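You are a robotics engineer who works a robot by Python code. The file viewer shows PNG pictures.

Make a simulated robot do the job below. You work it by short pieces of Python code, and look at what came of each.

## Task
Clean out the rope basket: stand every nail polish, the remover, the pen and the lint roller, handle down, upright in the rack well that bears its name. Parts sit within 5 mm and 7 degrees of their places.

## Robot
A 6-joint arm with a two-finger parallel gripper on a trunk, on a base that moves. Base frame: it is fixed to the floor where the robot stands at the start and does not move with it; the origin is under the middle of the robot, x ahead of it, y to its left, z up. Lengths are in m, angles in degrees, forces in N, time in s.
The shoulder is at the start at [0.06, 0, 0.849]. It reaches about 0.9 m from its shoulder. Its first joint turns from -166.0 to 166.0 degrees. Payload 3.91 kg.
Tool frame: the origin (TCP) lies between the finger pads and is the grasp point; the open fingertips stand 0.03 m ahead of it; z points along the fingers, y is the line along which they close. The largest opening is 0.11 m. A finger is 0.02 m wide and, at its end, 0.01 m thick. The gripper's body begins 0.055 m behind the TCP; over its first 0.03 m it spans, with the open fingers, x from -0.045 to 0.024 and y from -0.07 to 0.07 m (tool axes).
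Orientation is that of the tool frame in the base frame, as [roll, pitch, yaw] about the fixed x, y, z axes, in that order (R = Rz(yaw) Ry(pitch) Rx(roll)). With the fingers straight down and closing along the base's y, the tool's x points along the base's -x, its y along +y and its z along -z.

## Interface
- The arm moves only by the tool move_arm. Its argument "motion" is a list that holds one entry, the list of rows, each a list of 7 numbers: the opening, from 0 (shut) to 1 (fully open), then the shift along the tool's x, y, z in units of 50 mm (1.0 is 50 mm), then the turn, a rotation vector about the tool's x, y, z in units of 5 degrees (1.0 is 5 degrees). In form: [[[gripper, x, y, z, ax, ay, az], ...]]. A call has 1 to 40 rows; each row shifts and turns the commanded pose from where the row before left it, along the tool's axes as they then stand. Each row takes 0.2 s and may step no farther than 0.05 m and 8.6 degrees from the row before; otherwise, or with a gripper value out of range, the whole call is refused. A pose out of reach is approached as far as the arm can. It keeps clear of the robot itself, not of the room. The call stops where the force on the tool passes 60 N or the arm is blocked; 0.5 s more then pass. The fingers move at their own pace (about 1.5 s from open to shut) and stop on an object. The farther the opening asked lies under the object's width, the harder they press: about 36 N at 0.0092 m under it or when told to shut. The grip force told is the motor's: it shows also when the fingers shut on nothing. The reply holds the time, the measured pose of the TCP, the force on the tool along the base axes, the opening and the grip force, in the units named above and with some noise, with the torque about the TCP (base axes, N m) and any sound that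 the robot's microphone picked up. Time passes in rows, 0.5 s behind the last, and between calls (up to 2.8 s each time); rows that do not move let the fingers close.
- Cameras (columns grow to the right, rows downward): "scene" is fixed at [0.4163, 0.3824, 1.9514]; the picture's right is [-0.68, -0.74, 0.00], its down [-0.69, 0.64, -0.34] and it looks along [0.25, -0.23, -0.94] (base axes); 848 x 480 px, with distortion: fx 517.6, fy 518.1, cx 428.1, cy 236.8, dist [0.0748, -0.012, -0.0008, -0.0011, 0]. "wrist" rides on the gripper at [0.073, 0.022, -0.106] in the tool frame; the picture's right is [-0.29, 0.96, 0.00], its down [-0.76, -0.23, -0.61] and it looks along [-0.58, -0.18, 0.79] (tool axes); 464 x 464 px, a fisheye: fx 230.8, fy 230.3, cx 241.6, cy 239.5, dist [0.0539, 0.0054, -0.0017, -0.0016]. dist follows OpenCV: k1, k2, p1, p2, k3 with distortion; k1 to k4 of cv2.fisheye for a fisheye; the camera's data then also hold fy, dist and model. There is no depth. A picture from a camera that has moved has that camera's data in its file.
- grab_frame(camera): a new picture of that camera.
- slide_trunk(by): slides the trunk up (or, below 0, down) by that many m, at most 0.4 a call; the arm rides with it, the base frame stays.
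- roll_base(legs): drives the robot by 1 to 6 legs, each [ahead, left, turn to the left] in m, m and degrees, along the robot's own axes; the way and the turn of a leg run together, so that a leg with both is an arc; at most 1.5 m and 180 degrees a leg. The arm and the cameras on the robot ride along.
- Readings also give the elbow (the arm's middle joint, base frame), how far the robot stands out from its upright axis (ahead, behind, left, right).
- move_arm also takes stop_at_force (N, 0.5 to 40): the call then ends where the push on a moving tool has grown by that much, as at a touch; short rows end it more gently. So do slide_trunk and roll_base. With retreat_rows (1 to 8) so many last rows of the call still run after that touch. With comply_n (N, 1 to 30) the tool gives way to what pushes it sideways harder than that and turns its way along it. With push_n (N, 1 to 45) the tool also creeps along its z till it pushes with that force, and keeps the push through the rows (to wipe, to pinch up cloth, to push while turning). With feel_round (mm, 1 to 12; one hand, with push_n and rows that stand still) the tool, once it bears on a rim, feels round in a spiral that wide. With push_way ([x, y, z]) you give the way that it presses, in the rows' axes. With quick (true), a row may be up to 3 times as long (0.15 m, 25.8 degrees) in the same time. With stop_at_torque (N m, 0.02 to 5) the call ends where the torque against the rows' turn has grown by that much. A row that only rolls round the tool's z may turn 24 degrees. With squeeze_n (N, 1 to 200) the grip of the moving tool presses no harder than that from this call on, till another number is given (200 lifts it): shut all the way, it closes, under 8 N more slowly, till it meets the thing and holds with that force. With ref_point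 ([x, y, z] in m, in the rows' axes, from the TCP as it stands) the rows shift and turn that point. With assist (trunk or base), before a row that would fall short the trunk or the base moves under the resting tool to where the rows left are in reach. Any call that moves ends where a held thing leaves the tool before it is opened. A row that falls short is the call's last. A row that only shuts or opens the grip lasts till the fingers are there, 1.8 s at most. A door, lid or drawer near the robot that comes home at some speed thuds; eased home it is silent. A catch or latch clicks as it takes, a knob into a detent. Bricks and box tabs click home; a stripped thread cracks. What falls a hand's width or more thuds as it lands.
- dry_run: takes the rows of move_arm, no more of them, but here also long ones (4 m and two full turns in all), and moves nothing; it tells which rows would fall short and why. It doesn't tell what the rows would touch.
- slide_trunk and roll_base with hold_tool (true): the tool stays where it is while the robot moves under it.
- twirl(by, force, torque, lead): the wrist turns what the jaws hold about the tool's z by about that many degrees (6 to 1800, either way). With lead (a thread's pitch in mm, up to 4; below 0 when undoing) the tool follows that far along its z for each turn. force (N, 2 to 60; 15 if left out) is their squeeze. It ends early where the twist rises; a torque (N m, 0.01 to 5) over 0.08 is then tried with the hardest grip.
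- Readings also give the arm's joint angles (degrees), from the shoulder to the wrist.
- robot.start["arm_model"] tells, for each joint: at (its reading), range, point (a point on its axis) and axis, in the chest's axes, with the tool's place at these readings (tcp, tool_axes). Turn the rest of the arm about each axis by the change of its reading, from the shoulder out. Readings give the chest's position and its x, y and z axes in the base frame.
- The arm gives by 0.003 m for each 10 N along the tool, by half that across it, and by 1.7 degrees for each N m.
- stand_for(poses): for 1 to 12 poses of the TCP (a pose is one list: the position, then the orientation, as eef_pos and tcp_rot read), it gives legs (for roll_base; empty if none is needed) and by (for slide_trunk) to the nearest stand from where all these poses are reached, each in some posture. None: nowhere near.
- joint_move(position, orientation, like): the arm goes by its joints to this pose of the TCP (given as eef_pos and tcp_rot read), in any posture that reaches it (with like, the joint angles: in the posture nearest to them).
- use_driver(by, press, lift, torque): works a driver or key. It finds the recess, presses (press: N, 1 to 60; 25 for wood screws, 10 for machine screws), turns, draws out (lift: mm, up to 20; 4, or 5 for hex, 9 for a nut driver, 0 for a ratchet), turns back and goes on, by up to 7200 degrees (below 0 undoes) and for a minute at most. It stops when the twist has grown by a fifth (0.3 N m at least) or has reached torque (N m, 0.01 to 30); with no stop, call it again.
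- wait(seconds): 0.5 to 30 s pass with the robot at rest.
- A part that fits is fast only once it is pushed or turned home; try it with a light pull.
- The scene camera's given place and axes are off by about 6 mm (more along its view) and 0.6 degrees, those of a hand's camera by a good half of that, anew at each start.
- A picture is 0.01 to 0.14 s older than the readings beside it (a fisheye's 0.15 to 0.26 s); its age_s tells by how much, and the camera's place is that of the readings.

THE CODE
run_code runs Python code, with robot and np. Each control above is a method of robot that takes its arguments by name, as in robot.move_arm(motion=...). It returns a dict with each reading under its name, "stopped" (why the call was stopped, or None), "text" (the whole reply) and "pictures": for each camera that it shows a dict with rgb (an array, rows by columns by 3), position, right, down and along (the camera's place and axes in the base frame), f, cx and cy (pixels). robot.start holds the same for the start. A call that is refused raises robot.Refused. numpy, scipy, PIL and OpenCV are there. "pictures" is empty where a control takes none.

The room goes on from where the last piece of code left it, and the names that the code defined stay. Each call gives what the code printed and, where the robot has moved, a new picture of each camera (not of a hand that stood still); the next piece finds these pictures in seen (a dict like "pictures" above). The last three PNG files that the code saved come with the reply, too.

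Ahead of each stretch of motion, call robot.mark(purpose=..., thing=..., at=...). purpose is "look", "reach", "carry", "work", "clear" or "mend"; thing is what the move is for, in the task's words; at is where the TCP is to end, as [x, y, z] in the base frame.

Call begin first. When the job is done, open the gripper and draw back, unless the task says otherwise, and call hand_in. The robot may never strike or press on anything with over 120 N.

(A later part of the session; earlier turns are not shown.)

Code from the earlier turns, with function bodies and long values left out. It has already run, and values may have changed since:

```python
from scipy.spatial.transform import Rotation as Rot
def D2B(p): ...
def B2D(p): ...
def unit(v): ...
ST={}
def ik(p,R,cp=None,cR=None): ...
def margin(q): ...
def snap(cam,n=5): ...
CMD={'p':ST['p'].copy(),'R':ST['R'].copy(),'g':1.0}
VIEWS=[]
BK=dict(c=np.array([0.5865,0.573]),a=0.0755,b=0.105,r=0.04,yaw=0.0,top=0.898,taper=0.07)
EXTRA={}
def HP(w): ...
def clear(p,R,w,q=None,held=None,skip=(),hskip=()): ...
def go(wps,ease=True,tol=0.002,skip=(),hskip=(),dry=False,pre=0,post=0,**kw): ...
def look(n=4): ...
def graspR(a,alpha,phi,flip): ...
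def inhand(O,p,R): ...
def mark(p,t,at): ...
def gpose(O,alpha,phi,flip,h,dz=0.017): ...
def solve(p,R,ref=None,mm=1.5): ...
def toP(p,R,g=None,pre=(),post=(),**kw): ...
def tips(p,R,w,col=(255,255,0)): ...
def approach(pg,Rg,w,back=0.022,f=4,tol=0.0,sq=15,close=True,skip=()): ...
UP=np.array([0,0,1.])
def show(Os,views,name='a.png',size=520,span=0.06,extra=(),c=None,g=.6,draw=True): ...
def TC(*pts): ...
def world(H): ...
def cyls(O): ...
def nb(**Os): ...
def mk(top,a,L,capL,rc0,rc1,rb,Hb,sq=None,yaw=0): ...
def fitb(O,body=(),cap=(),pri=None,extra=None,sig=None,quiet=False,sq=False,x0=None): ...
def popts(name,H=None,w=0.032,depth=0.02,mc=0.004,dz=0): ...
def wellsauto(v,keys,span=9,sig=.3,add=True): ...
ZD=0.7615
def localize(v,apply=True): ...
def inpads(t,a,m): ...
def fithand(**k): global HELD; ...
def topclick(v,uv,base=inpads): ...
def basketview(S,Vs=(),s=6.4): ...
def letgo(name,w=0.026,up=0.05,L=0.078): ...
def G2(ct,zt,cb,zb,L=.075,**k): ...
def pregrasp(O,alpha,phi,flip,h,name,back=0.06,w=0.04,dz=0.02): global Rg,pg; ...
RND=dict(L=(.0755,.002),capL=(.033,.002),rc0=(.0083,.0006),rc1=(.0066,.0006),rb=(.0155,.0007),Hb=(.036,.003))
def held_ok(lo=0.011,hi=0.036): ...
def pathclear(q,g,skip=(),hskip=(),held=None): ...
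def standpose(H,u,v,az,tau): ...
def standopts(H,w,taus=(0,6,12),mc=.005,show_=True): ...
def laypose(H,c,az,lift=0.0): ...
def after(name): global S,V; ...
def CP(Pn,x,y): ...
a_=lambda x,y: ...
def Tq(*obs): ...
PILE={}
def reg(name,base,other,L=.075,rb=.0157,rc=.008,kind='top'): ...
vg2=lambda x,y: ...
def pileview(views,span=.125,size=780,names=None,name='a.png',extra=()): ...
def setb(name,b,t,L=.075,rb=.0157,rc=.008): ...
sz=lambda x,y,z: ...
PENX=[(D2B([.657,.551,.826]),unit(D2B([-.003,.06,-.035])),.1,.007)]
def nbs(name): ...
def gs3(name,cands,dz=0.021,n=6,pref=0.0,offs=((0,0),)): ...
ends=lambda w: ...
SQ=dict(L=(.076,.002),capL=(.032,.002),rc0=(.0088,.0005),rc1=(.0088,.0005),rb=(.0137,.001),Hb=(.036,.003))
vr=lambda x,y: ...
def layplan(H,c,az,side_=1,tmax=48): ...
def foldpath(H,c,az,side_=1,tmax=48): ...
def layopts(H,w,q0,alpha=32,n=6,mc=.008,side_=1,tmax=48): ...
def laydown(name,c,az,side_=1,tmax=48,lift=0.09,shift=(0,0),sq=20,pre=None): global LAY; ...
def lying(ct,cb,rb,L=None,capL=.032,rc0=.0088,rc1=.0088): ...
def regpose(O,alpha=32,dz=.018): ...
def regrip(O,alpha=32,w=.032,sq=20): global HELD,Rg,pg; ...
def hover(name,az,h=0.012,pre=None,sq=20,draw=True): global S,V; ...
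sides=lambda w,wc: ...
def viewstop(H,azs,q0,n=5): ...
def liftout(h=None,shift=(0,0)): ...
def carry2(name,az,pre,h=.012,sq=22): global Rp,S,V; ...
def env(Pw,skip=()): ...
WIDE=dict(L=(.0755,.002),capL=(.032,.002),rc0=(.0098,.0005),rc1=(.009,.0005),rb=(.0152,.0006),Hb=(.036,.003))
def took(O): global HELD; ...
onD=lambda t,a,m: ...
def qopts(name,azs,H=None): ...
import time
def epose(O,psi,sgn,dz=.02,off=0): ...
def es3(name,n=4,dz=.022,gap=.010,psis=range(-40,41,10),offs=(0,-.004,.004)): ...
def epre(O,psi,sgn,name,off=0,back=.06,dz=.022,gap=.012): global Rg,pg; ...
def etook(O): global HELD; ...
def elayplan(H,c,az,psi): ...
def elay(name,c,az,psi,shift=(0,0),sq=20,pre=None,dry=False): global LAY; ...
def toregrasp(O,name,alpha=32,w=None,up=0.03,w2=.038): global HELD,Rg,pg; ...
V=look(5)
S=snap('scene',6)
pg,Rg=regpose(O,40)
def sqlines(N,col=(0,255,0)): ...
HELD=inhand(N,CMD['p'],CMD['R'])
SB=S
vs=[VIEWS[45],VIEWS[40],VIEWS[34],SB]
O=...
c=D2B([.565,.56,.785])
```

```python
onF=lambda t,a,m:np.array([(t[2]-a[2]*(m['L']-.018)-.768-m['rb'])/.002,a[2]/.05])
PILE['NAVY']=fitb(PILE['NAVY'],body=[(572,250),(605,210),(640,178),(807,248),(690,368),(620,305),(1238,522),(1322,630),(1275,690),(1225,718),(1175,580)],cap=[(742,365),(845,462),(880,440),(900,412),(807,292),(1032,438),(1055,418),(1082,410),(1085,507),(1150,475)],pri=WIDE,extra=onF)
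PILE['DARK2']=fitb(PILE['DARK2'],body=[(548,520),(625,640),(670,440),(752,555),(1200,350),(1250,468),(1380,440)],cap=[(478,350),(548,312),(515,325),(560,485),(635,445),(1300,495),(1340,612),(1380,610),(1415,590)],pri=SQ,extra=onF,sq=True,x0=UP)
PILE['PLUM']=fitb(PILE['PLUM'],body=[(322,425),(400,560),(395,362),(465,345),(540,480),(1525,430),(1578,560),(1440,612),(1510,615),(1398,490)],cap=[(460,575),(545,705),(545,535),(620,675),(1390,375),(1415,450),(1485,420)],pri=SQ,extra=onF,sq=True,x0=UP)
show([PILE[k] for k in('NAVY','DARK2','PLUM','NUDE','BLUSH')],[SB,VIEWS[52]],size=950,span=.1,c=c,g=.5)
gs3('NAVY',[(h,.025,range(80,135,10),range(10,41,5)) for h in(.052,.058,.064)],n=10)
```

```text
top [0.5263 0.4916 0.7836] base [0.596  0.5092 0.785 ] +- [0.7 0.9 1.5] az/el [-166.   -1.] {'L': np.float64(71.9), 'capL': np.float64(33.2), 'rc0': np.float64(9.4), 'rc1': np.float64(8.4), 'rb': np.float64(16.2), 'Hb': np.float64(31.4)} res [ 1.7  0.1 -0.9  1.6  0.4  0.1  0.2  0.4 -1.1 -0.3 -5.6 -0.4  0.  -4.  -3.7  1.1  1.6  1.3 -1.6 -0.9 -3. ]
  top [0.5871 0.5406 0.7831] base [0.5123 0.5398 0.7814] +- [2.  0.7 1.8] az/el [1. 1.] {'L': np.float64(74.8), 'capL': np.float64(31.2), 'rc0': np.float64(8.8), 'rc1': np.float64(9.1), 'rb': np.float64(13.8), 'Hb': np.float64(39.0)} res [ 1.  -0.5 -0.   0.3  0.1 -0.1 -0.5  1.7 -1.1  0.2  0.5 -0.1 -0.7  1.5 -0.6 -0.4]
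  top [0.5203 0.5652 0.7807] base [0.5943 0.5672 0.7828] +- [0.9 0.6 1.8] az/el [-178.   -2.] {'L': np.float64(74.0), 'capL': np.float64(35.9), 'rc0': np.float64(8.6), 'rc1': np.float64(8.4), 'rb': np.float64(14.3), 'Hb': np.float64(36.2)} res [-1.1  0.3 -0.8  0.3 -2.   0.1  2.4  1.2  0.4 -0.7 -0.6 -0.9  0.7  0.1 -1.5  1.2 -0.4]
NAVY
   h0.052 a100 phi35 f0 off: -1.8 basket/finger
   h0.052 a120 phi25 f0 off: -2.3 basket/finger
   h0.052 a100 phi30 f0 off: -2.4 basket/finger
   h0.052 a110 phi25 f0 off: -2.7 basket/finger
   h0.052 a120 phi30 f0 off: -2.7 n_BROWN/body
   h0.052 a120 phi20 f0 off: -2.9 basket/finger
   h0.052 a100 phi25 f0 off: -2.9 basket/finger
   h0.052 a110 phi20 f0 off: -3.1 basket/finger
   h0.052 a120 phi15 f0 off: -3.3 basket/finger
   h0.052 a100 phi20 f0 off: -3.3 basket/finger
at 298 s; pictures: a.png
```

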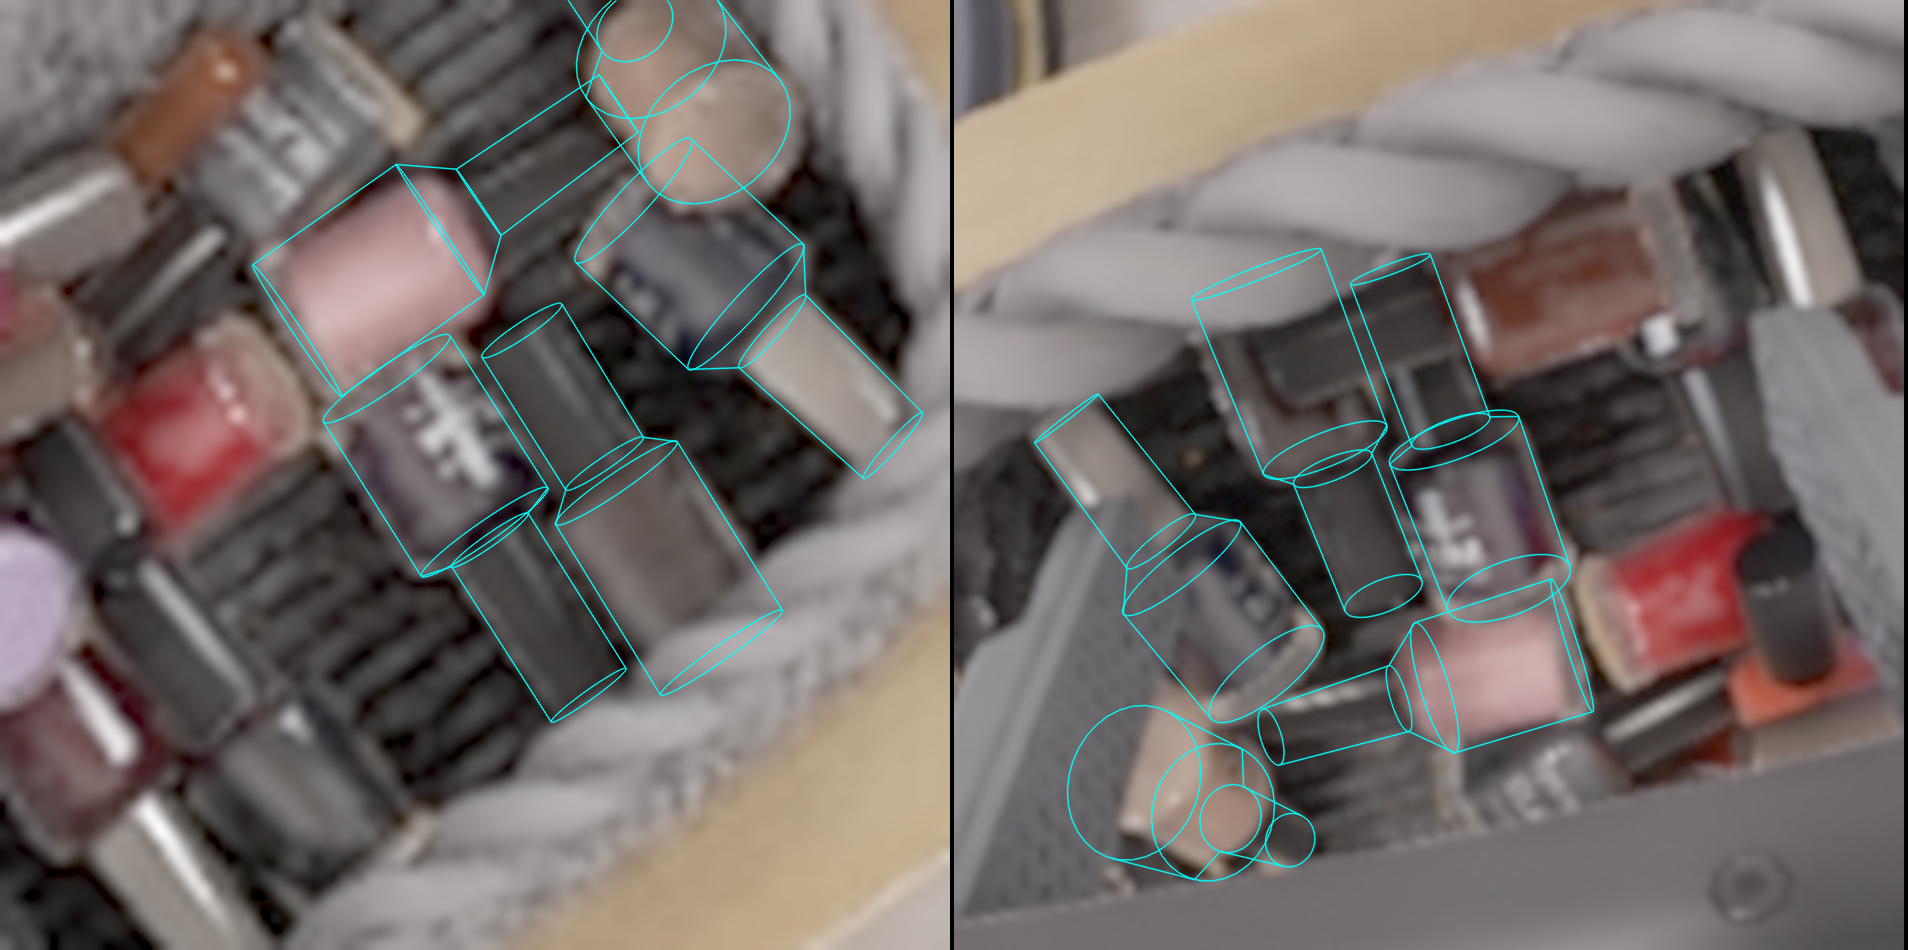

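```python
from scipy.optimize import minimize
print(BK)
def gp2(O,x,flip):
    h,alpha,phi,yaw,dz,oy=x;R=graspR(O['a'],alpha,phi,flip)@Rot.from_euler('z',yaw,degrees=True).as_matrix()
    return O['b']+O['a']*h-R[:,2]*dz+R[:,1]*oy,R
def gopt(name,w,hr,ar,pr=(-40,40),yr=(-8,8),dzr=(.019,.0235),oyr=(-.0015,.0015),flips=(0,1),n=150,seed=0,pref=0,ign=(),quiet=False):
    O=PILE[name];nbs(name);[EXTRA.pop('n_'+k,None) for k in ign];rng=np.random.default_rng(seed);B=np.array([hr,ar,pr,yr,dzr,oyr],float);best=[]
    def cl(x,f):
        p,R=gp2(O,x,f);c=clear(p,R,w)
        if c[0]>-.005: c=min(c,clear(p-R[:,2]*.015,R,w),clear(p-R[:,2]*.045,R,w))
        return c
    for f in flips:
        cost=lambda u:-min(cl(B[:,0]+np.clip(u,0,1)*(B[:,1]-B[:,0]),f)[0],.005)+pref*(B[1,0]+np.clip(u[1],0,1)*(B[1,1]-B[1,0]))+.0004*(abs(u[3]-.5)+abs(u[5]-.5)+np.clip(u[4],0,1))
        U=rng.random((n,6));cs=np.array([cost(u) for u in U]);res=[]
        for u in U[np.argsort(cs)[:2]]:
            c0=cost(u)
            for sg in np.geomspace(.25,.02,130):
                u2=np.clip(u+rng.normal(size=6)*sg*(rng.random(6)<.6),0,1);c2=cost(u2)
                if c2<c0: u,c0=u2,c2
            res.append((c0,u))
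        u=min(res,key=lambda r:r[0])[1];x=B[:,0]+u*(B[:,1]-B[:,0]);p,R=gp2(O,x,f);qs=[q for q in ik(p,R) if margin(q)>2];c=cl(x,f)
        if not quiet: print(name,'f%d'%f,'h%.3f a%.0f phi%.0f yaw%.0f dz%.4f oy%.4f'%tuple(x),'-> %.1f %s %s'%(c[0]*1e3,c[1],c[2]),[np.round(q).astype(int).tolist() for q in qs],'%.3f %s'%clear(p,R,w,qs[0])[:2] if qs else '')
        best.append((x,f))
    EXTRA.clear();return best
t0=time.time();g1=gopt('NAVY',.025,(.047,.066),(70,135));g2=gopt('NAVY',.038,(.015,.032),(60,135));print(time.time()-t0)
```

```text
{'c': array([0.586 , 0.5745]), 'a': 0.0755, 'b': 0.105, 'r': 0.04, 'yaw': 0.0, 'top': 0.894, 'taper': 0.07}
NAVY f0 h0.047 a116 phi21 yaw4 dz0.0235 oy0.0015 -> 1.7 basket finger [[-52, 77, 48, 5, 86, 54]] 0.002 basket
NAVY f1 h0.052 a107 phi33 yaw8 dz0.0209 oy-0.0003 -> -3.8 basket body [[-58, 80, 45, -6, 91, -113]] -0.004 basket
NAVY f0 h0.027 a84 phi17 yaw0 dz0.0219 oy0.0009 -> -2.1 n_DARK2 finger [[-60, 66, 70, -19, 55, 66], [-60, 66, 70, 161, -55, -114]] -0.002 n_DARK2
NAVY f1 h0.028 a96 phi20 yaw7 dz0.0223 oy-0.0000 -> -2.3 basket finger [[-57, 71, 60, -9, 69, -116]] -0.002 basket
13.569777965545654
at 298 s; pictures: none, as the robot has not moved
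```

```python
O=PILE['BERRY'];nbs('BERRY')
for psi in(25,28,31):
  for off in(.008,.010,.012):
    p,R=epose(O,psi,1,.0235,-off);w=.085;print(psi,off,['%.4f %s %s'%clear(p-R[:,2]*d,R,w) for d in(0,.02,.05)],[np.round([q for q in ik(pp,R) if q[4]<0][0]).tolist() for pp in(p,p-R[:,2]*.055,p+UP*.08)])
EXTRA.clear(); print(ST['q'])
```

```text
25 0.008 ['-0.0031 n_pen finger', '0.0044 n_pen finger', '0.0195 n_pen finger'] [[-54.0, 62.0, 83.0, 21.0, -10.0, -135.0], [-54.0, 53.0, 93.0, 20.0, -11.0, -134.0], [-54.0, 51.0, 85.0, 73.0, -4.0, 172.0]]
25 0.01 ['-0.0013 n_pen finger', '0.0062 n_pen finger', '0.0210 n_pen finger'] [[-54.0, 62.0, 83.0, 21.0, -10.0, -136.0], [-54.0, 53.0, 93.0, 21.0, -12.0, -135.0], [-54.0, 51.0, 85.0, 72.0, -4.0, 174.0]]
25 0.012 ['-0.0014 n_SLATE finger', '0.0078 n_SLATE finger', '0.0208 basket body'] [[-54.0, 62.0, 83.0, 22.0, -10.0, -136.0], [-54.0, 54.0, 93.0, 21.0, -12.0, -135.0], [-54.0, 51.0, 85.0, 71.0, -4.0, 175.0]]
28 0.008 ['-0.0032 n_pen finger', '0.0052 n_pen finger', '0.0184 basket body'] [[-55.0, 62.0, 84.0, 33.0, -13.0, -146.0], [-56.0, 54.0, 93.0, 32.0, -15.0, -144.0], [-55.0, 52.0, 86.0, 67.0, -8.0, 179.0]]
28 0.01 ['-0.0018 n_SLATE finger', '0.0069 n_pen finger', '0.0172 basket body'] [[-55.0, 62.0, 84.0, 33.0, -14.0, -146.0], [-56.0, 54.0, 93.0, 32.0, -15.0, -145.0], [-55.0, 52.0, 86.0, 67.0, -8.0, 180.0]]
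28 0.012 ['-0.0022 n_SLATE finger', '0.0072 n_SLATE finger', '0.0159 basket body'] [[-55.0, 62.0, 84.0, 33.0, -14.0, -146.0], [-56.0, 54.0, 93.0, 33.0, -15.0, -145.0], [-55.0, 52.0, 86.0, 67.0, -8.0, -180.0]]
31 0.008 ['-0.0034 n_pen finger', '0.0059 n_pen finger', '0.0127 basket body'] [[-56.0, 63.0, 84.0, 40.0, -17.0, -152.0], [-58.0, 55.0, 93.0, 40.0, -19.0, -150.0], [-56.0, 52.0, 86.0, 66.0, -12.0, -179.0]]
31 0.01 ['-0.0024 n_SLATE finger', '0.0065 n_SLATE finger', '0.0112 basket body'] [[-56.0, 63.0, 84.0, 41.0, -17.0, -152.0], [-58.0, 55.0, 93.0, 40.0, -19.0, -151.0], [-56.0, 52.0, 86.0, 66.0, -12.0, -178.0]]
31 0.012 ['-0.0029 n_SLATE finger', '0.0067 n_SLATE finger', '0.0096 basket body'] [[-57.0, 63.0, 84.0, 41.0, -17.0, -152.0], [-58.0, 55.0, 94.0, 40.0, -19.0, -151.0], [-57.0, 52.0, 86.0, 66.0, -12.0, -178.0]]
[  24.1   62.9   66.1   47.7   66.7 -121.7]
at 298 s; pictures: none, as the robot has not moved
```

```python
c=D2B([.62,.53,.79])
vs=[SB,VIEWS[52],VIEWS[45]]
show([PILE['BLUSH']],vs,size=640,span=.065,c=c,draw=False,g=.5)
```

```text
at 298 s; pictures: a.png
```

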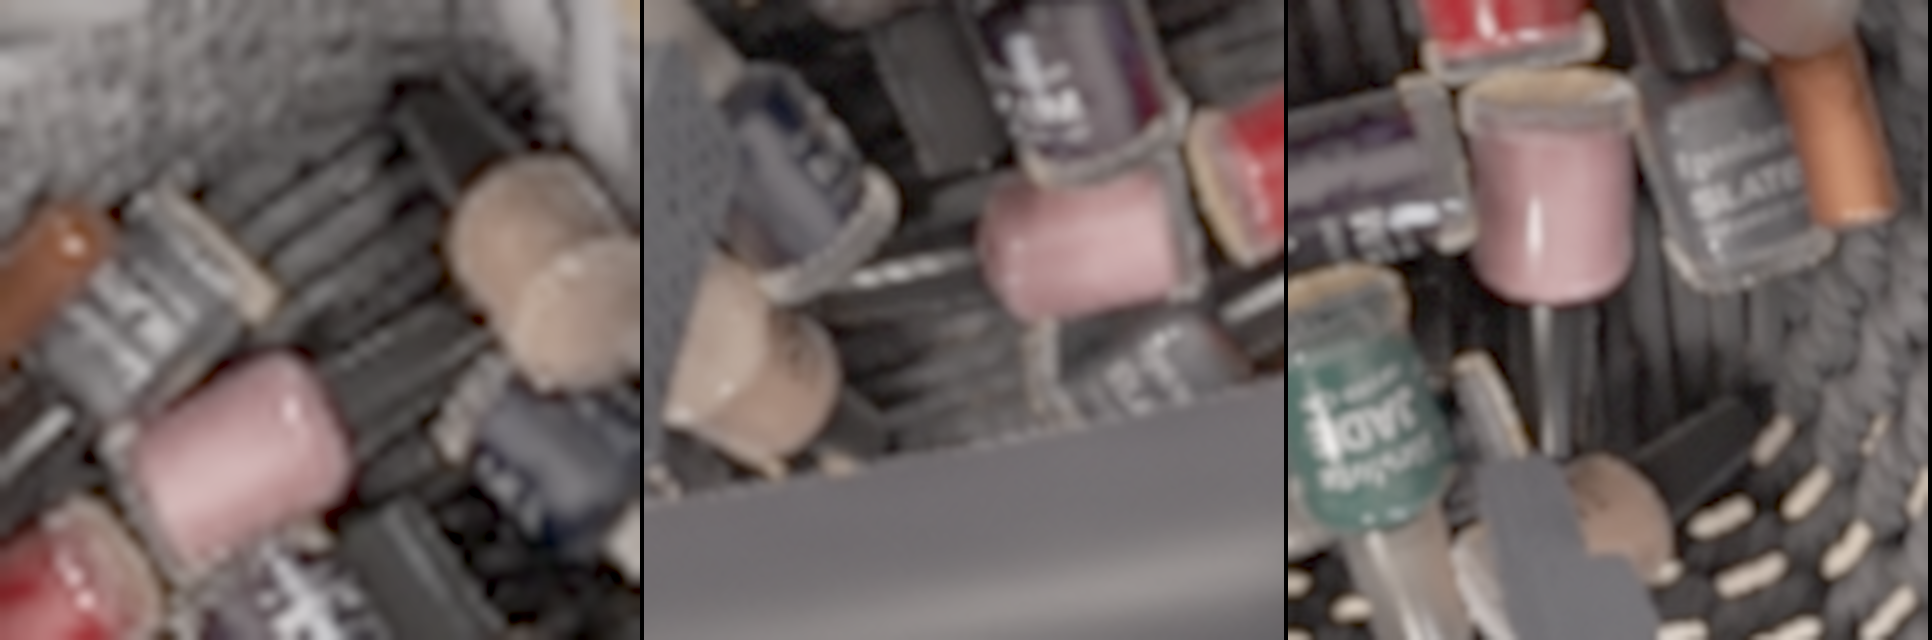

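```python
PILE['BLUSH']=fitb(PILE['BLUSH'],body=[(103,440),(140,515),(183,578),(255,355),(345,480),(1165,160),(1200,280),(1030,322),(1465,100),(1550,68),(1635,100),(1473,260),(1632,260)],cap=[(325,360),(430,305),(370,430),(470,340),(1525,320),(1597,320),(1540,450),(1592,440)],pri=RND,extra=onF)
PILE['SLATE']=fitb(PILE['SLATE'],body=[(170,185),(278,292),(225,235),(130,205),(255,325),(110,420),(1030,340),(1040,400),(1665,250),(1720,290),(1825,250),(1640,110)],cap=[(1632,20),(1660,68),(1730,50)],pri=SQ,extra=lambda t,a,m:onF(t,a,m)*.4,sq=True,x0=UP)
PILE['NUDE']=fitb(PILE['NUDE'],body=[(447,240),(490,320),(570,392),(540,157),(600,205),(668,415),(770,470),(838,370),(1672,550),(1610,458),(1455,560)],cap=[(395,110),(455,190),(440,75),(520,150),(850,400),(885,435),(1640,445),(1735,398),(1765,425),(1675,515)],pri=RND)
pt=TC((75,235),(1852,208));print('pen top',pt if not isinstance(pt,np.ndarray) else B2D(pt))
show([PILE[k] for k in('BLUSH','SLATE','NUDE','NAVY')],vs,size=640,span=.065,c=c,g=.5)
g3=gopt('BLUSH',.022,(.045,.066),(70,135),yr=(-12,12))
```

```text
top [0.6091 0.5007 0.7828] base [0.6134 0.5768 0.7837] +- [0.7 0.4 1.8] az/el [-93.  -1.] {'L': np.float64(76.1), 'capL': np.float64(33.9), 'rc0': np.float64(7.9), 'rc1': np.float64(6.1), 'rb': np.float64(15.5), 'Hb': np.float64(34.3)} res [ 1.2 -0.2  0.7 -1.2  0.5 -1.4 -0.  -0.3 -1.5  0.6  0.7  0.6 -0.7  0.1 -1.3  1.6 -3.  -1.5  0.1  0.5  0.2]
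  top [0.6355 0.6126 0.7822] base [0.65   0.5393 0.7837] +- [0.8 0.4 2. ] az/el [101.  -1.] {'L': np.float64(74.7), 'capL': np.float64(33.4), 'rc0': np.float64(9.0), 'rc1': np.float64(8.9), 'rb': np.float64(14.0), 'Hb': np.float64(37.3)} res [ 0.3  0.6  0.1  0.5  1.3  0.1 -0.7 -1.1  0.2  0.5 -0.  -4.3  0.7  0.5 -0.2]
  top [0.6527 0.4926 0.7754] base [0.5881 0.487  0.8152] +- [0.8 0.8 1.5] az/el [  5. -32.] {'L': np.float64(76.1), 'capL': np.float64(33.1), 'rc0': np.float64(8.1), 'rc1': np.float64(6.4), 'rb': np.float64(15.0), 'Hb': np.float64(35.0)} res [-0.5 -0.3  1.3 -0.6 -1.  -0.1  2.6 -0.9  0.7 -0.1 -0.7  0.9 -2.  -0.9  0.5 -0.8 -0.9  2.2  0.3  0.5 -0.9]
  tri [0.6577 0.5587 0.8158] [array([0., 0.]), array([ 0.1, -0. ])]
pen top [0.6577 0.5587 0.8158]
BLUSH f0 h0.045 a101 phi11 yaw9 dz0.0225 oy-0.0013 -> 1.8 n_NAVY finger [[-56, 69, 62, -17, 55, -2]] 0.002 n_NAVY
BLUSH f1 h0.045 a103 phi9 yaw12 dz0.0205 oy0.0015 -> 2.5 n_DARK2 finger []
at 298 s; pictures: a.png
```

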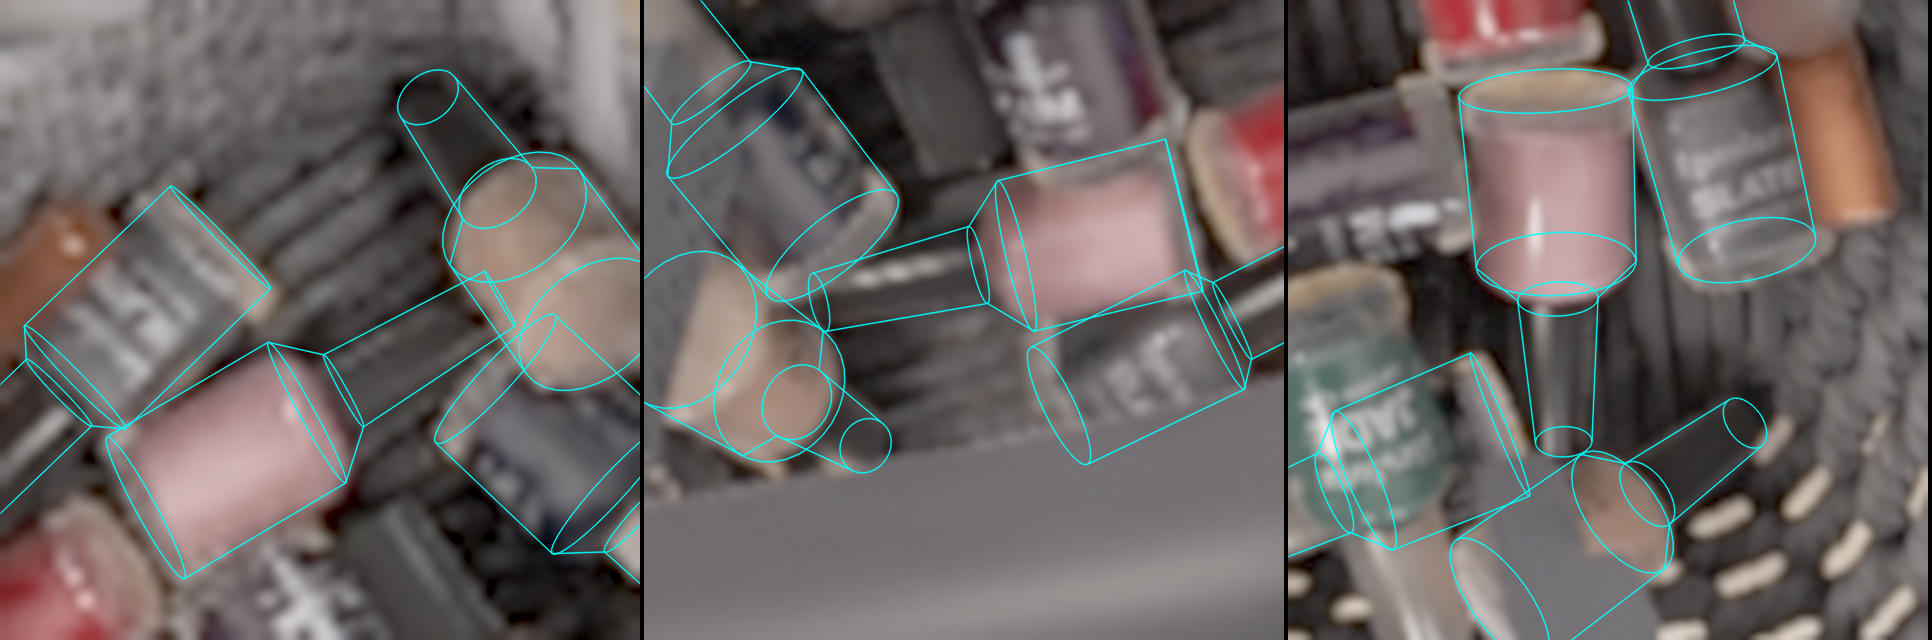

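```python
print(cyls(PILE['NAVY']))
PENX=[(D2B([.657,.558,.812]),unit(D2B([-.004,.087,-.037])),.1,.007)]
_nbs=nbs
def nbs(name,own=False):
    _nbs(name)
    if OWN[0] and name in PILE: O=PILE[name];EXTRA['own']=[(O['b'],O['a'],O['prof'][2][0]-.003,O['prof'][0][1]-.001)]
OWN=[False]
def gcap(name,w,ar=(60,135),hr=(.05,.068),**k):
    OWN[0]=True
    try: return gopt(name,w,hr,ar,**k)
    finally: OWN[0]=False;EXTRA.clear()
g1=gcap('NAVY',.025);g3=gcap('BLUSH',.022,yr=(-12,12));es3('BERRY',n=6,dz=.0235,psis=range(5,16,5),offs=(-.011,-.008,-.005))
show([PILE['BERRY']],[VIEWS[45],VIEWS[40],VIEWS[34],SB],size=480,span=.07,c=D2B([.65,.59,.81]),g=.5,extra=[(np.array([PENX[0][0],PENX[0][0]+PENX[0][1]*.1]),(255,255,0))])
```

```text
[(array([0.6629, 0.4184, 0.785 ]), array([-0.9945, -0.1029, -0.0195]), np.float64(0.033406920747192786), np.float64(0.016190902245569638)), (array([0.6629, 0.4184, 0.785 ]), array([-0.9945, -0.1029, -0.0195]), np.float64(0.07187164374072329), np.float64(0.008352854411930873))]
NAVY f0 h0.050 a117 phi21 yaw4 dz0.0235 oy0.0015 -> 0.7 basket finger [[-52, 78, 47, 6, 87, 54]] 0.001 basket
NAVY f1 h0.055 a110 phi40 yaw8 dz0.0200 oy0.0001 -> -5.0 basket cam [[-58, 85, 36, -7, 101, -111]] -0.005 basket
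BLUSH f0 h0.050 a109 phi7 yaw-1 dz0.0192 oy-0.0015 -> -1.9 n_NAVY finger [[-56, 74, 52, -15, 69, -16]] -0.002 n_NAVY
BLUSH f1 h0.050 a110 phi7 yaw-8 dz0.0195 oy0.0015 -> -1.7 n_NAVY finger [[-56, 74, 52, -15, 70, 157]] -0.002 n_NAVY
BERRY
   psi5 sgn1 off-11: 0.2 n_pen/finger [ -45.   63.   75. -112.  -21.   -9.]
   psi10 sgn1 off-11: -0.0 n_pen/finger [ -47.   62.   78. -103.  -15.  -17.]
   psi15 sgn1 off-11: -0.3 n_pen/finger [-48.  61.  80. -82.  -9. -37.]
   psi5 sgn1 off-8: -2.8 n_pen/finger [ -45.   63.   75. -112.  -21.   -9.]
   psi10 sgn1 off-8: -3.0 n_pen/finger [ -47.   62.   78. -103.  -15.  -17.]
   psi15 sgn1 off-8: -3.2 n_pen/finger [-48.  61.  80. -82.  -9. -37.]
at 298 s; pictures: a.png
```

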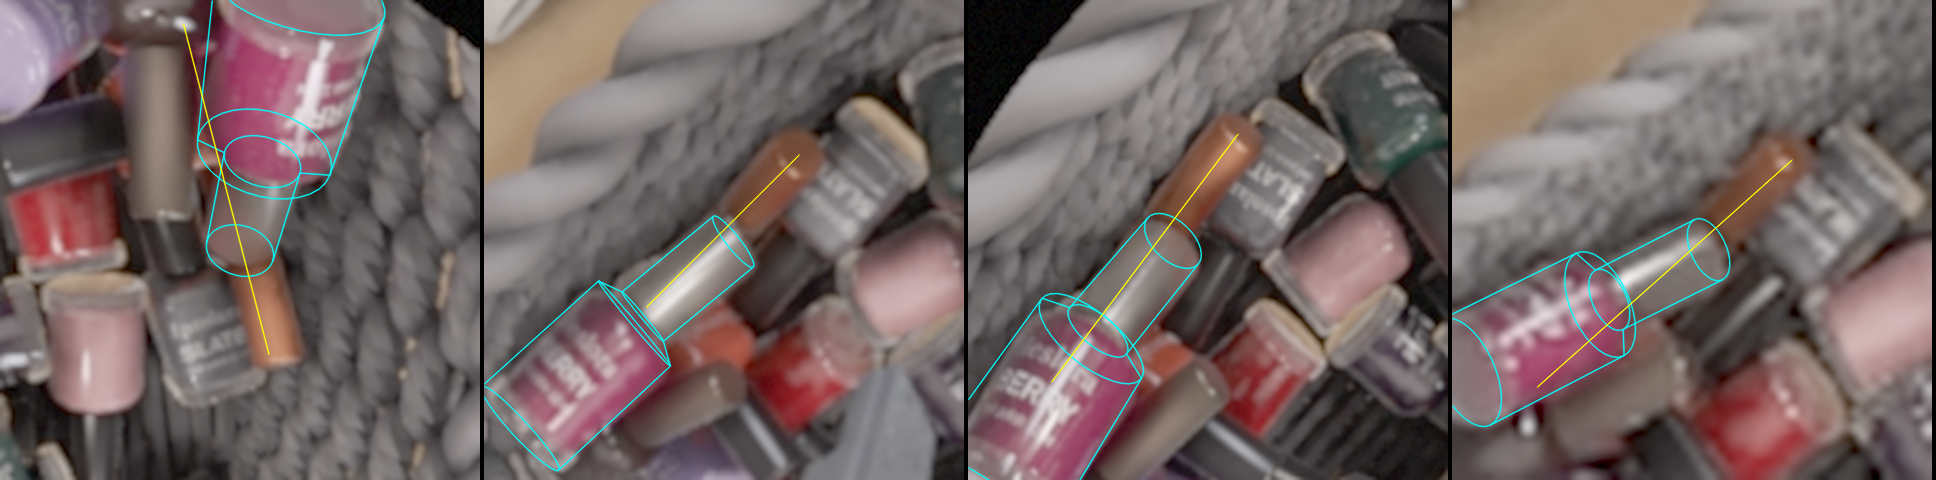

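```python
RF=[1]
def regpose(O,alpha=32,dz=.018):
    p,R=gpose(O,alpha,0,RF[0],O['prof'][-1][0]-.018,dz);low=min((p+R@[x,0,.028])[2] for x in(-.01,.01));return p+UP*max(0,ZD+.003-low),R
def lay2(H,q0,side_=1,w=.04,n=5,cs=((.525,.365),(.55,.36),(.57,.34),(.57,.37),(.60,.34),(.62,.37),(.55,.3)),psi=None):
    out=[]
    for c in cs:
        for az in range(-180,180,12):
            if psi is None: p,R,fold,O,_=layplan(H,c,az,side_)
            else: p,R,O=elayplan(H,c,az,psi)
            if B2D(O['b'])[0]<.49: continue
            s=[q for q in ik(p,R) if margin(q)>5 and q[4]>10]
            if not s: continue
            q=s[0];sk=('desk',);c1=min(clear(p,R,w,q,None,sk),clear(p+UP*.05,R,w,None,None,sk))
            if c1[0]<.008: continue
            for f,al in((1,32),(0,42)):
                RF[0]=f;p2,R2=regpose(O,al);RF[0]=1
                s=[x for x in ik(p2,R2) if margin(x)>6 and x[4]>10]
                if not s: continue
                q2=s[0];pp=p2-R2[:,2]*.03+UP*.018;cl=min(c1,clear(p2,R2,.03,q2,None,sk))
                if cl[0]<.008: continue
                try: cl=min(cl,clear(pp,R2,.04,solve(pp,R2,q2),None,sk))
                except ValueError: continue
                if cl[0]<.008: continue
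                out.append((np.abs(q-q0).max()+np.abs(q2-q).max()-min(cl[0],.025)*1500,c,az,f,cl,np.round(q),np.round(q2),clear(p2,R2,.03,q2)))
    out.sort(key=lambda o:o[0]);seen_=set()
    for o in out:
        if (o[2],o[3]) in seen_: continue
        seen_.add((o[2],o[3]));print('  %.0f'%o[0],o[1],'az',o[2],'f',o[3],'%.3f %s %s'%o[4],o[5],o[6],'%.3f %s %s'%o[7])
        if len(seen_)>=n: break
O=PILE['NAVY'];xN=np.array([.051,117,21,4,.0235,.0015]);p,R=gp2(O,xN,0);Ht=inhand(O,p,R);Ht['b'][1]=0;Ht['a'][1]=0;Ht['a']=unit(Ht['a'])
lay2(Ht,np.array([-52,78,47,6,87,54]),side_=-1,n=10)
```

```text
117 (0.57, 0.34) az 156 f 1 0.031 basket body [-26.  59.  96.  33.  45.  30.] [-71.  71. 100. -72.  60. -10.] 0.004 desk finger
  118 (0.62, 0.37) az -180 f 1 0.025 basket body [-29.  66.  77.  18.  61.  25.] [ -63.   71.  106. -107.   57.   -3.] 0.004 desk finger
  119 (0.6, 0.34) az 168 f 1 0.040 basket body [-25.  62.  87.  24.  53.  27.] [-66.  71. 105. -92.  58.  -4.] 0.004 desk finger
  128 (0.55, 0.3) az 144 f 1 0.029 card wrist [-21.  57. 107.  44.  37.  25.] [-70.  71. 101. -61.  62.  -8.] 0.004 desk finger
  149 (0.525, 0.365) az 156 f 0 0.027 basket body [-33.  58. 100.  39.  41.  31.] [-75.  66. 101. -63.  53. 164.] 0.004 desk finger
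  151 (0.55, 0.3) az 132 f 1 0.012 card wrist [-19.  56. 111.  55.  32.  24.] [-67.  72.  95. -51.  66. -12.] 0.004 desk finger
  152 (0.57, 0.34) az -24 f 1 0.030 basket body [-57.  57. 108. -63.  31. -31.] [-17.  75.  80.  41.  76.  19.] 0.004 desk finger
  155 (0.55, 0.36) az -12 f 1 0.030 basket body [-61.  56. 110. -73.  28. -29.] [-24.  76.  75.  37.  80.  20.] 0.004 desk finger
  160 (0.525, 0.365) az -168 f 1 0.008 chest wrist [-38.  61.  90.  19.  53.  20.] [ -79.   73.  116. -110.   61.   10.] 0.004 desk finger
  164 (0.525, 0.365) az 144 f 0 0.015 basket body [-31.  57. 104.  49.  36.  31.] [-73.  67.  94. -51.  58. 161.] 0.004 desk finger
at 298 s; pictures: none, as the robot has not moved
```

```python
def gpre(O,x,flip,name,w,back=.05):
    global pg,Rg
    pg,Rg=gp2(O,x,flip);mark('reach',name,pg);pp=pg-Rg[:,2]*back;nbs('');
    try:
        if pp[2]<0.925:
            hi=pp+UP*(0.93-pp[2])-Rg[:,2]*.0;hi2=pg-Rg[:,2]*(0.93-pg[2])/-Rg[2,2]
            cs=[(min(clear(pp+(h-pp)*s,Rg,w) for s in(.25,.5,.75,1))[0],i,h) for i,h in enumerate((hi,(hi+hi2)/2,hi2))];hi=max(cs,key=lambda c:min(c[0],.02)+c[1]*1e-5)[2]
            return toP(hi,Rg,g=w/.11,post=[dict(p=pp,v=.025)])
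        return toP(pp,Rg,g=w/.11)
    finally: EXTRA.clear()
letgo('RUST',w=.026,L=.074)
r=gpre(PILE['NAVY'],xN,0,'NAVY nail polish',.026,back=.04)
V=look(5);S=snap('scene',6);show([PILE[k] for k in('NAVY','DARK2','NUDE')],[V,S],size=800,span=.07,c=pg+Rg[:,2]*.02,extra=tips(pg,Rg,.025),g=.5)
```

```text
clear 0.0201 GOLD finger row 1
t300 D[0.8774 0.0365 0.966 ] err[ 1.  -1.6  2.4] w0.0261 gf0 F[0.4, 0.1, 0.3] T[0.01, -0.01, -0.03] q[  26   56   66   45   73 -117]
Traceback (most recent call last):
  File "code160", line 12, in <module>
    r=gpre(PILE['NAVY'],xN,0,'NAVY nail polish',.026,back=.04)
  File "code160", line 8, in gpre
    return toP(hi,Rg,g=w/.11,post=[dict(p=pp,v=.025)])
  File "code49", line 28, in toP
    w=transit(q0,solve(p,R,q0),skip=kw.get('skip',()))
                 ~~~~~^^^^^^^^
  File "code49", line 5, in solve
    if not s: raise ValueError('no ik %s'%ik(p,R))
              ^^^^^^^^^^^^^^^^^^^^^^^^^^^^^^^^^^^^
ValueError: no ik [array([-51.0477,  81.317 ,  15.6544,   5.307 , 115.3836,  55.2506]), array([ -51.0477,   81.317 ,   15.6544, -174.693 , -115.3836, -124.7494])]
at 300 s; pictures: scene, wrist
```

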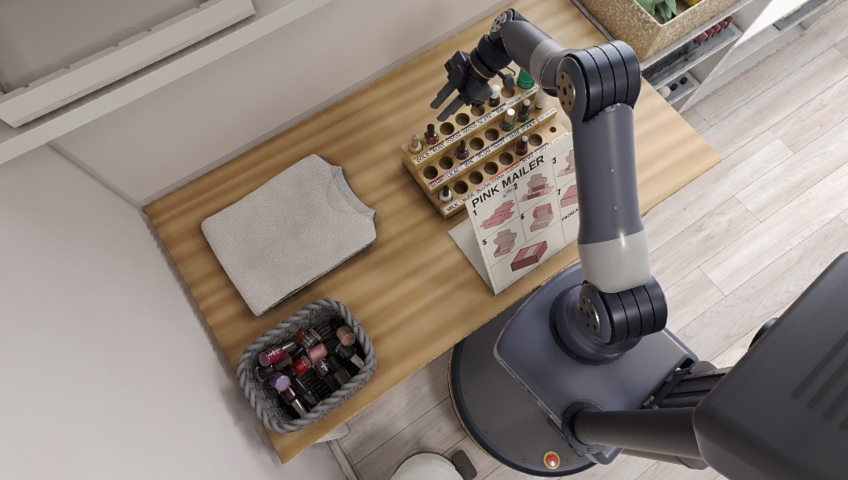

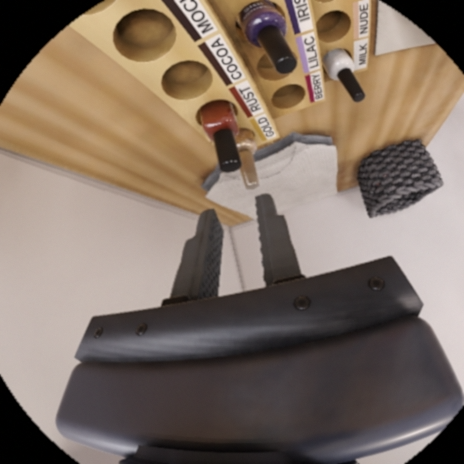

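```python
def hiopts(pp,R,w,held=None,zs=.93):
    out=[]
    for du in(-.02,0,.02,.04):
        for dv in(-.03,0,.03):
            for k in(0,.5):
                h=pp+UP*(zs-pp[2]);h2=pp-R[:,2]*(zs-pp[2])/-R[2,2];h=h+(h2-h)*k+D2B([du,dv,0])
                try: q=solve(h,R,mm=6)
                except ValueError: continue
                c=min(clear(pp+(h-pp)*s,R,w,None,held) for s in(.2,.4,.6,.8,1));out.append((min(c[0],.015)-.1*np.hypot(du,dv),h,c))
    return max(out,key=lambda o:o[0])
def gpre(O,x,flip,name,w,back=.05,pose=None):
    global pg,Rg
    pg,Rg=gp2(O,x,flip) if pose is None else pose;mark('reach',name,pg);pp=pg-Rg[:,2]*back;nbs('');
    try:
        if pp[2]<0.925:
            _,hi,c=hiopts(pp,Rg,w);print('  via',B2D(hi),c)
            return toP(hi,Rg,g=w/.11,post=[dict(p=pp,v=.025)])
        return toP(pp,Rg,g=w/.11)
    finally: EXTRA.clear()
r=gpre(PILE['NAVY'],xN,0,'NAVY nail polish',.026,back=.04)
V=look(5);S=snap('scene',6);show([PILE[k] for k in('NAVY','DARK2','NUDE')],[V,S],size=800,span=.07,c=pg+Rg[:,2]*.02,extra=tips(pg,Rg,.025),g=.5)
```

```text
via [0.5683 0.5245 0.93  ] (0.020190823865995133, 'basket', 'finger')
  rows 23 clear 0.0102 n_DARK2 finger row 23 jmargin 16
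t306 D[0.5663 0.5232 0.8376] err[-2.1 -1.1  0.8] w0.0261 gf0 F[-0.4, 1.0, -0.9] T[0.0, 0.01, 0.01] q[-52  76  43   5  93  54]
at 306 s; pictures: scene, wrist, a.png
```

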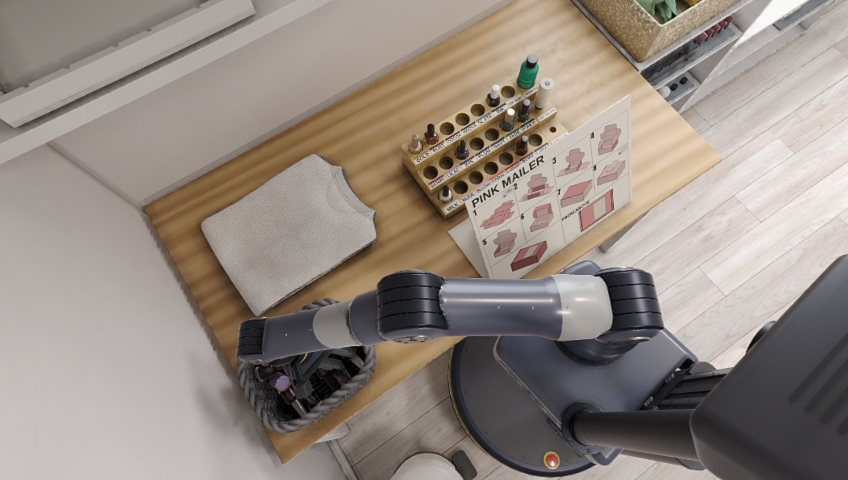

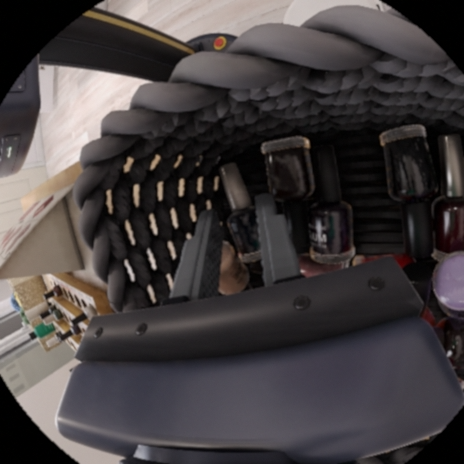

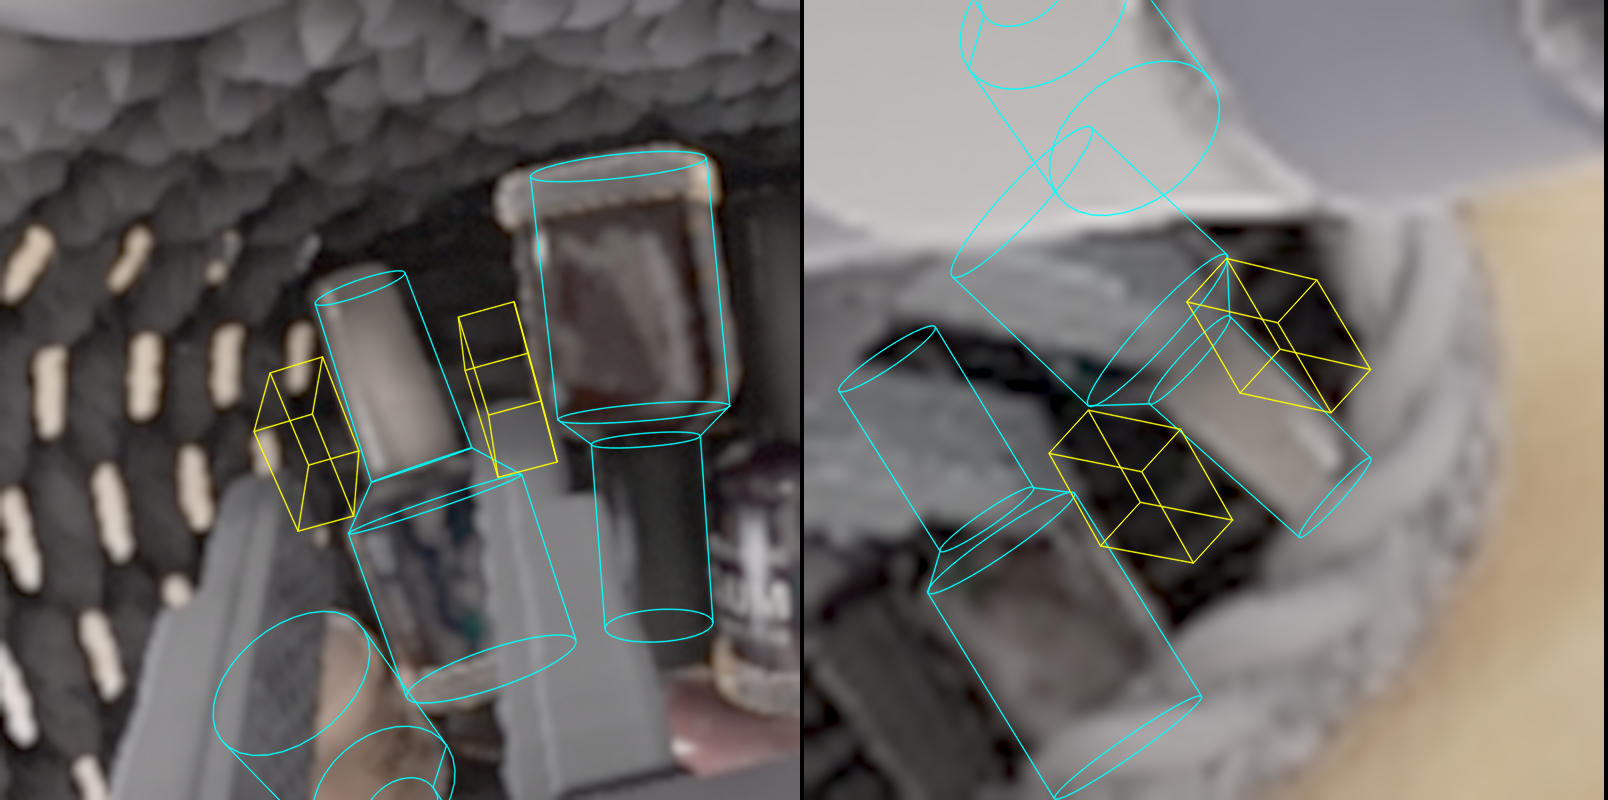

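```python
O=PILE['NAVY'];xN=np.array([.0525,117,21,3,.0225,.0003]);pg,Rg=gp2(O,xN,0)
r=approach(pg,Rg,.025,tol=-.002,sq=22)
print(took(O),HELD['b'],HELD['a'])
V=look(5);S=snap('scene',6);show([world(HELD)],[V,S],size=700,span=.06,g=.5)
```

```text
rows 9 clear -0.0020 basket finger row 9 jmargin 22
Traceback (most recent call last):
  File "code162", line 2, in <module>
    r=approach(pg,Rg,.025,tol=-.002,sq=22)
  File "code50", line 4, in approach
    r=go([dict(p=pg-Rg[:,2]*back,R=Rg,g=w/0.11,v=0.012),dict(p=pg,v=0.005)],tol=tol,stop_at_force=f,skip=skip)
  File "code16", line 83, in go
    if c[0]<tol: raise ValueError('collision')
                 ^^^^^^^^^^^^^^^^^^^^^^^^^^^^^
ValueError: collision
at 306 s; pictures: none, as the robot has not moved
```

```python
def where(p,R,w,k='basket',n=3):
    Pn,lab=HP(w);X=Pn[:,:3]@R.T+p;d=env(X)[k]-Pn[:,3]
    for i in np.argsort(d)[:n]: print('  %.4f'%d[i],lab[i],np.round(Pn[i],4),B2D(X[i]))
where(pg,Rg,.025)
```

```text
-0.0020 finger [ 0.005 -0.017  0.025  0.005] [0.5425 0.48   0.7902]
  -0.0011 finger [-0.005 -0.017  0.025  0.005] [0.5517 0.4802 0.7863]
  0.0023 finger [ 0.005 -0.017  0.017  0.005] [0.5453 0.4834 0.7969]
at 306 s; pictures: none, as the robot has not moved
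```

```python
xN=np.array([.0515,117,21,3,.0225,.0008]);pg,Rg=gp2(O,xN,0)
r=approach(pg,Rg,.0245,tol=-.003,sq=22)
print(took(O),HELD['b'],HELD['a'])
V=look(5);S=snap('scene',6);show([world(HELD)],[V,S],size=700,span=.06,g=.5)
```

```text
rows 8 clear -0.0011 basket finger row 8 jmargin 23
t309 D[0.5552 0.5064 0.8058] err[-14.8 -15.7 -31.3] w0.0244 gf0 F[0.4, -0.1, -0.1] T[0.0, -0.02, 0.02] q[-52  77  48   5  87  52] STOP: stopped in row 8: the force on the tool changed by as much as was asked; the commanded pose now lies on the row's line, as far along as the tool got
  left to go 0.0031
t310 D[0.5547 0.5066 0.8061] err[-0.4  0.3  0.3] w0.0150 gf21 F[-0.8, -1.6, 2.2] T[-0.05, 0.03, 0.01] q[-52  77  49   5  86  52] mean force: [-0.14, 0.11, 1.43]
True [-0.0458  0.      0.0025] [0.8929 0.     0.4503]
at 310 s; pictures: scene, wrist, a.png
```

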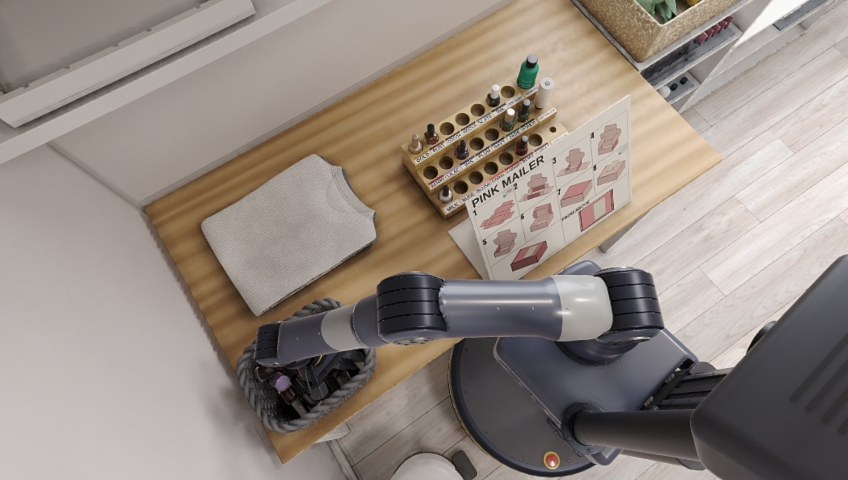

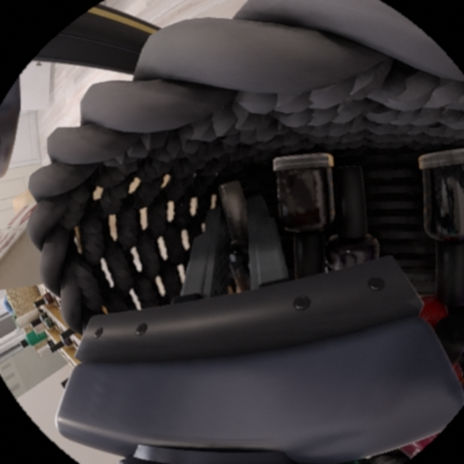

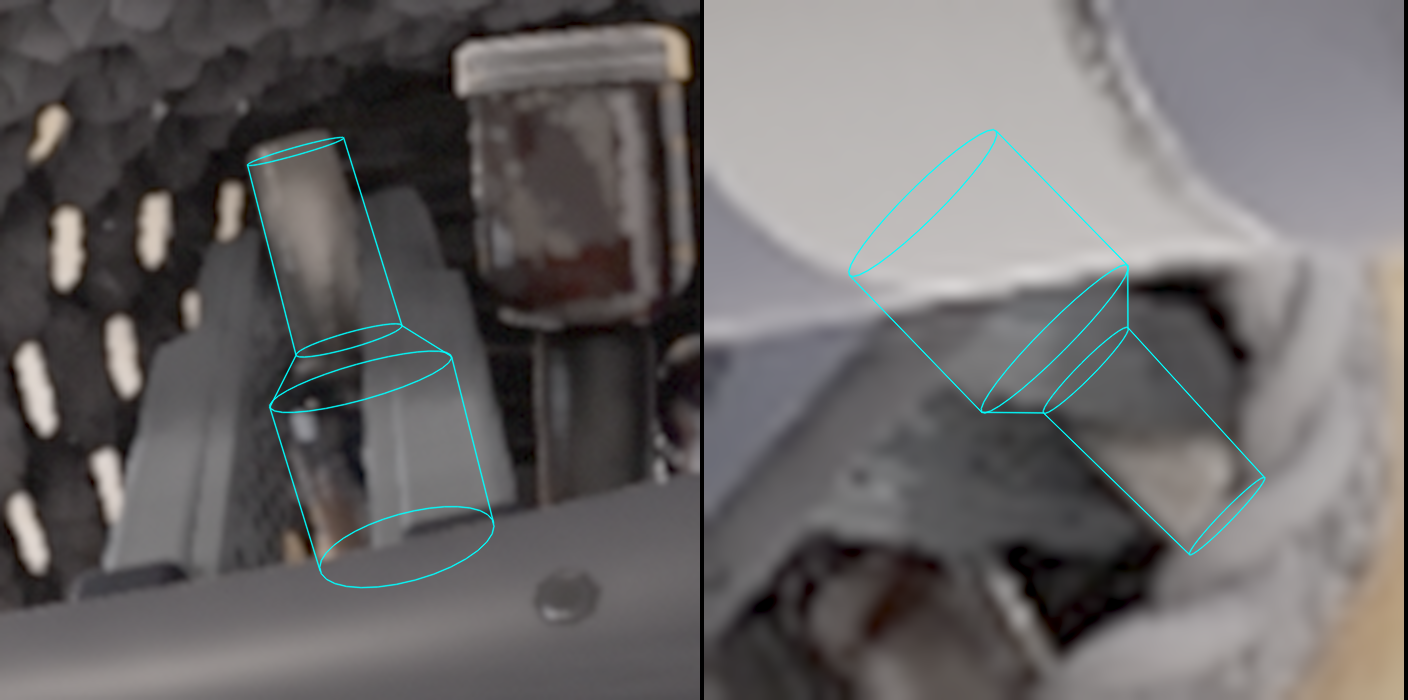

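```python
PILE.pop('NAVY');mark('carry','NAVY nail polish',D2B([.58,.34,.80]))
p=CMD['p'].copy()
r=go([dict(p=p+UP*.012+D2B([0,.004,0]),v=.008),dict(p=p+UP*.05+D2B([.004,.025,0]),v=.016)],tol=-.006,squeeze_n=22,hskip=('basket',))
V=look(5);S=snap('scene',6);show([world(HELD)],[V,S],size=700,span=.06,g=.5)
```

```text
rows 7 clear 0.0030 start contact row 0 jmargin 20
t312 D[0.5579 0.5311 0.8558] err[-1.2 -0.2 -0.1] w0.0149 gf21 F[-0.1, -0.3, -0.9] T[0.03, 0.03, 0.02] q[-53  75  43   6  94  54]
at 312 s; pictures: scene, wrist, a.png
```

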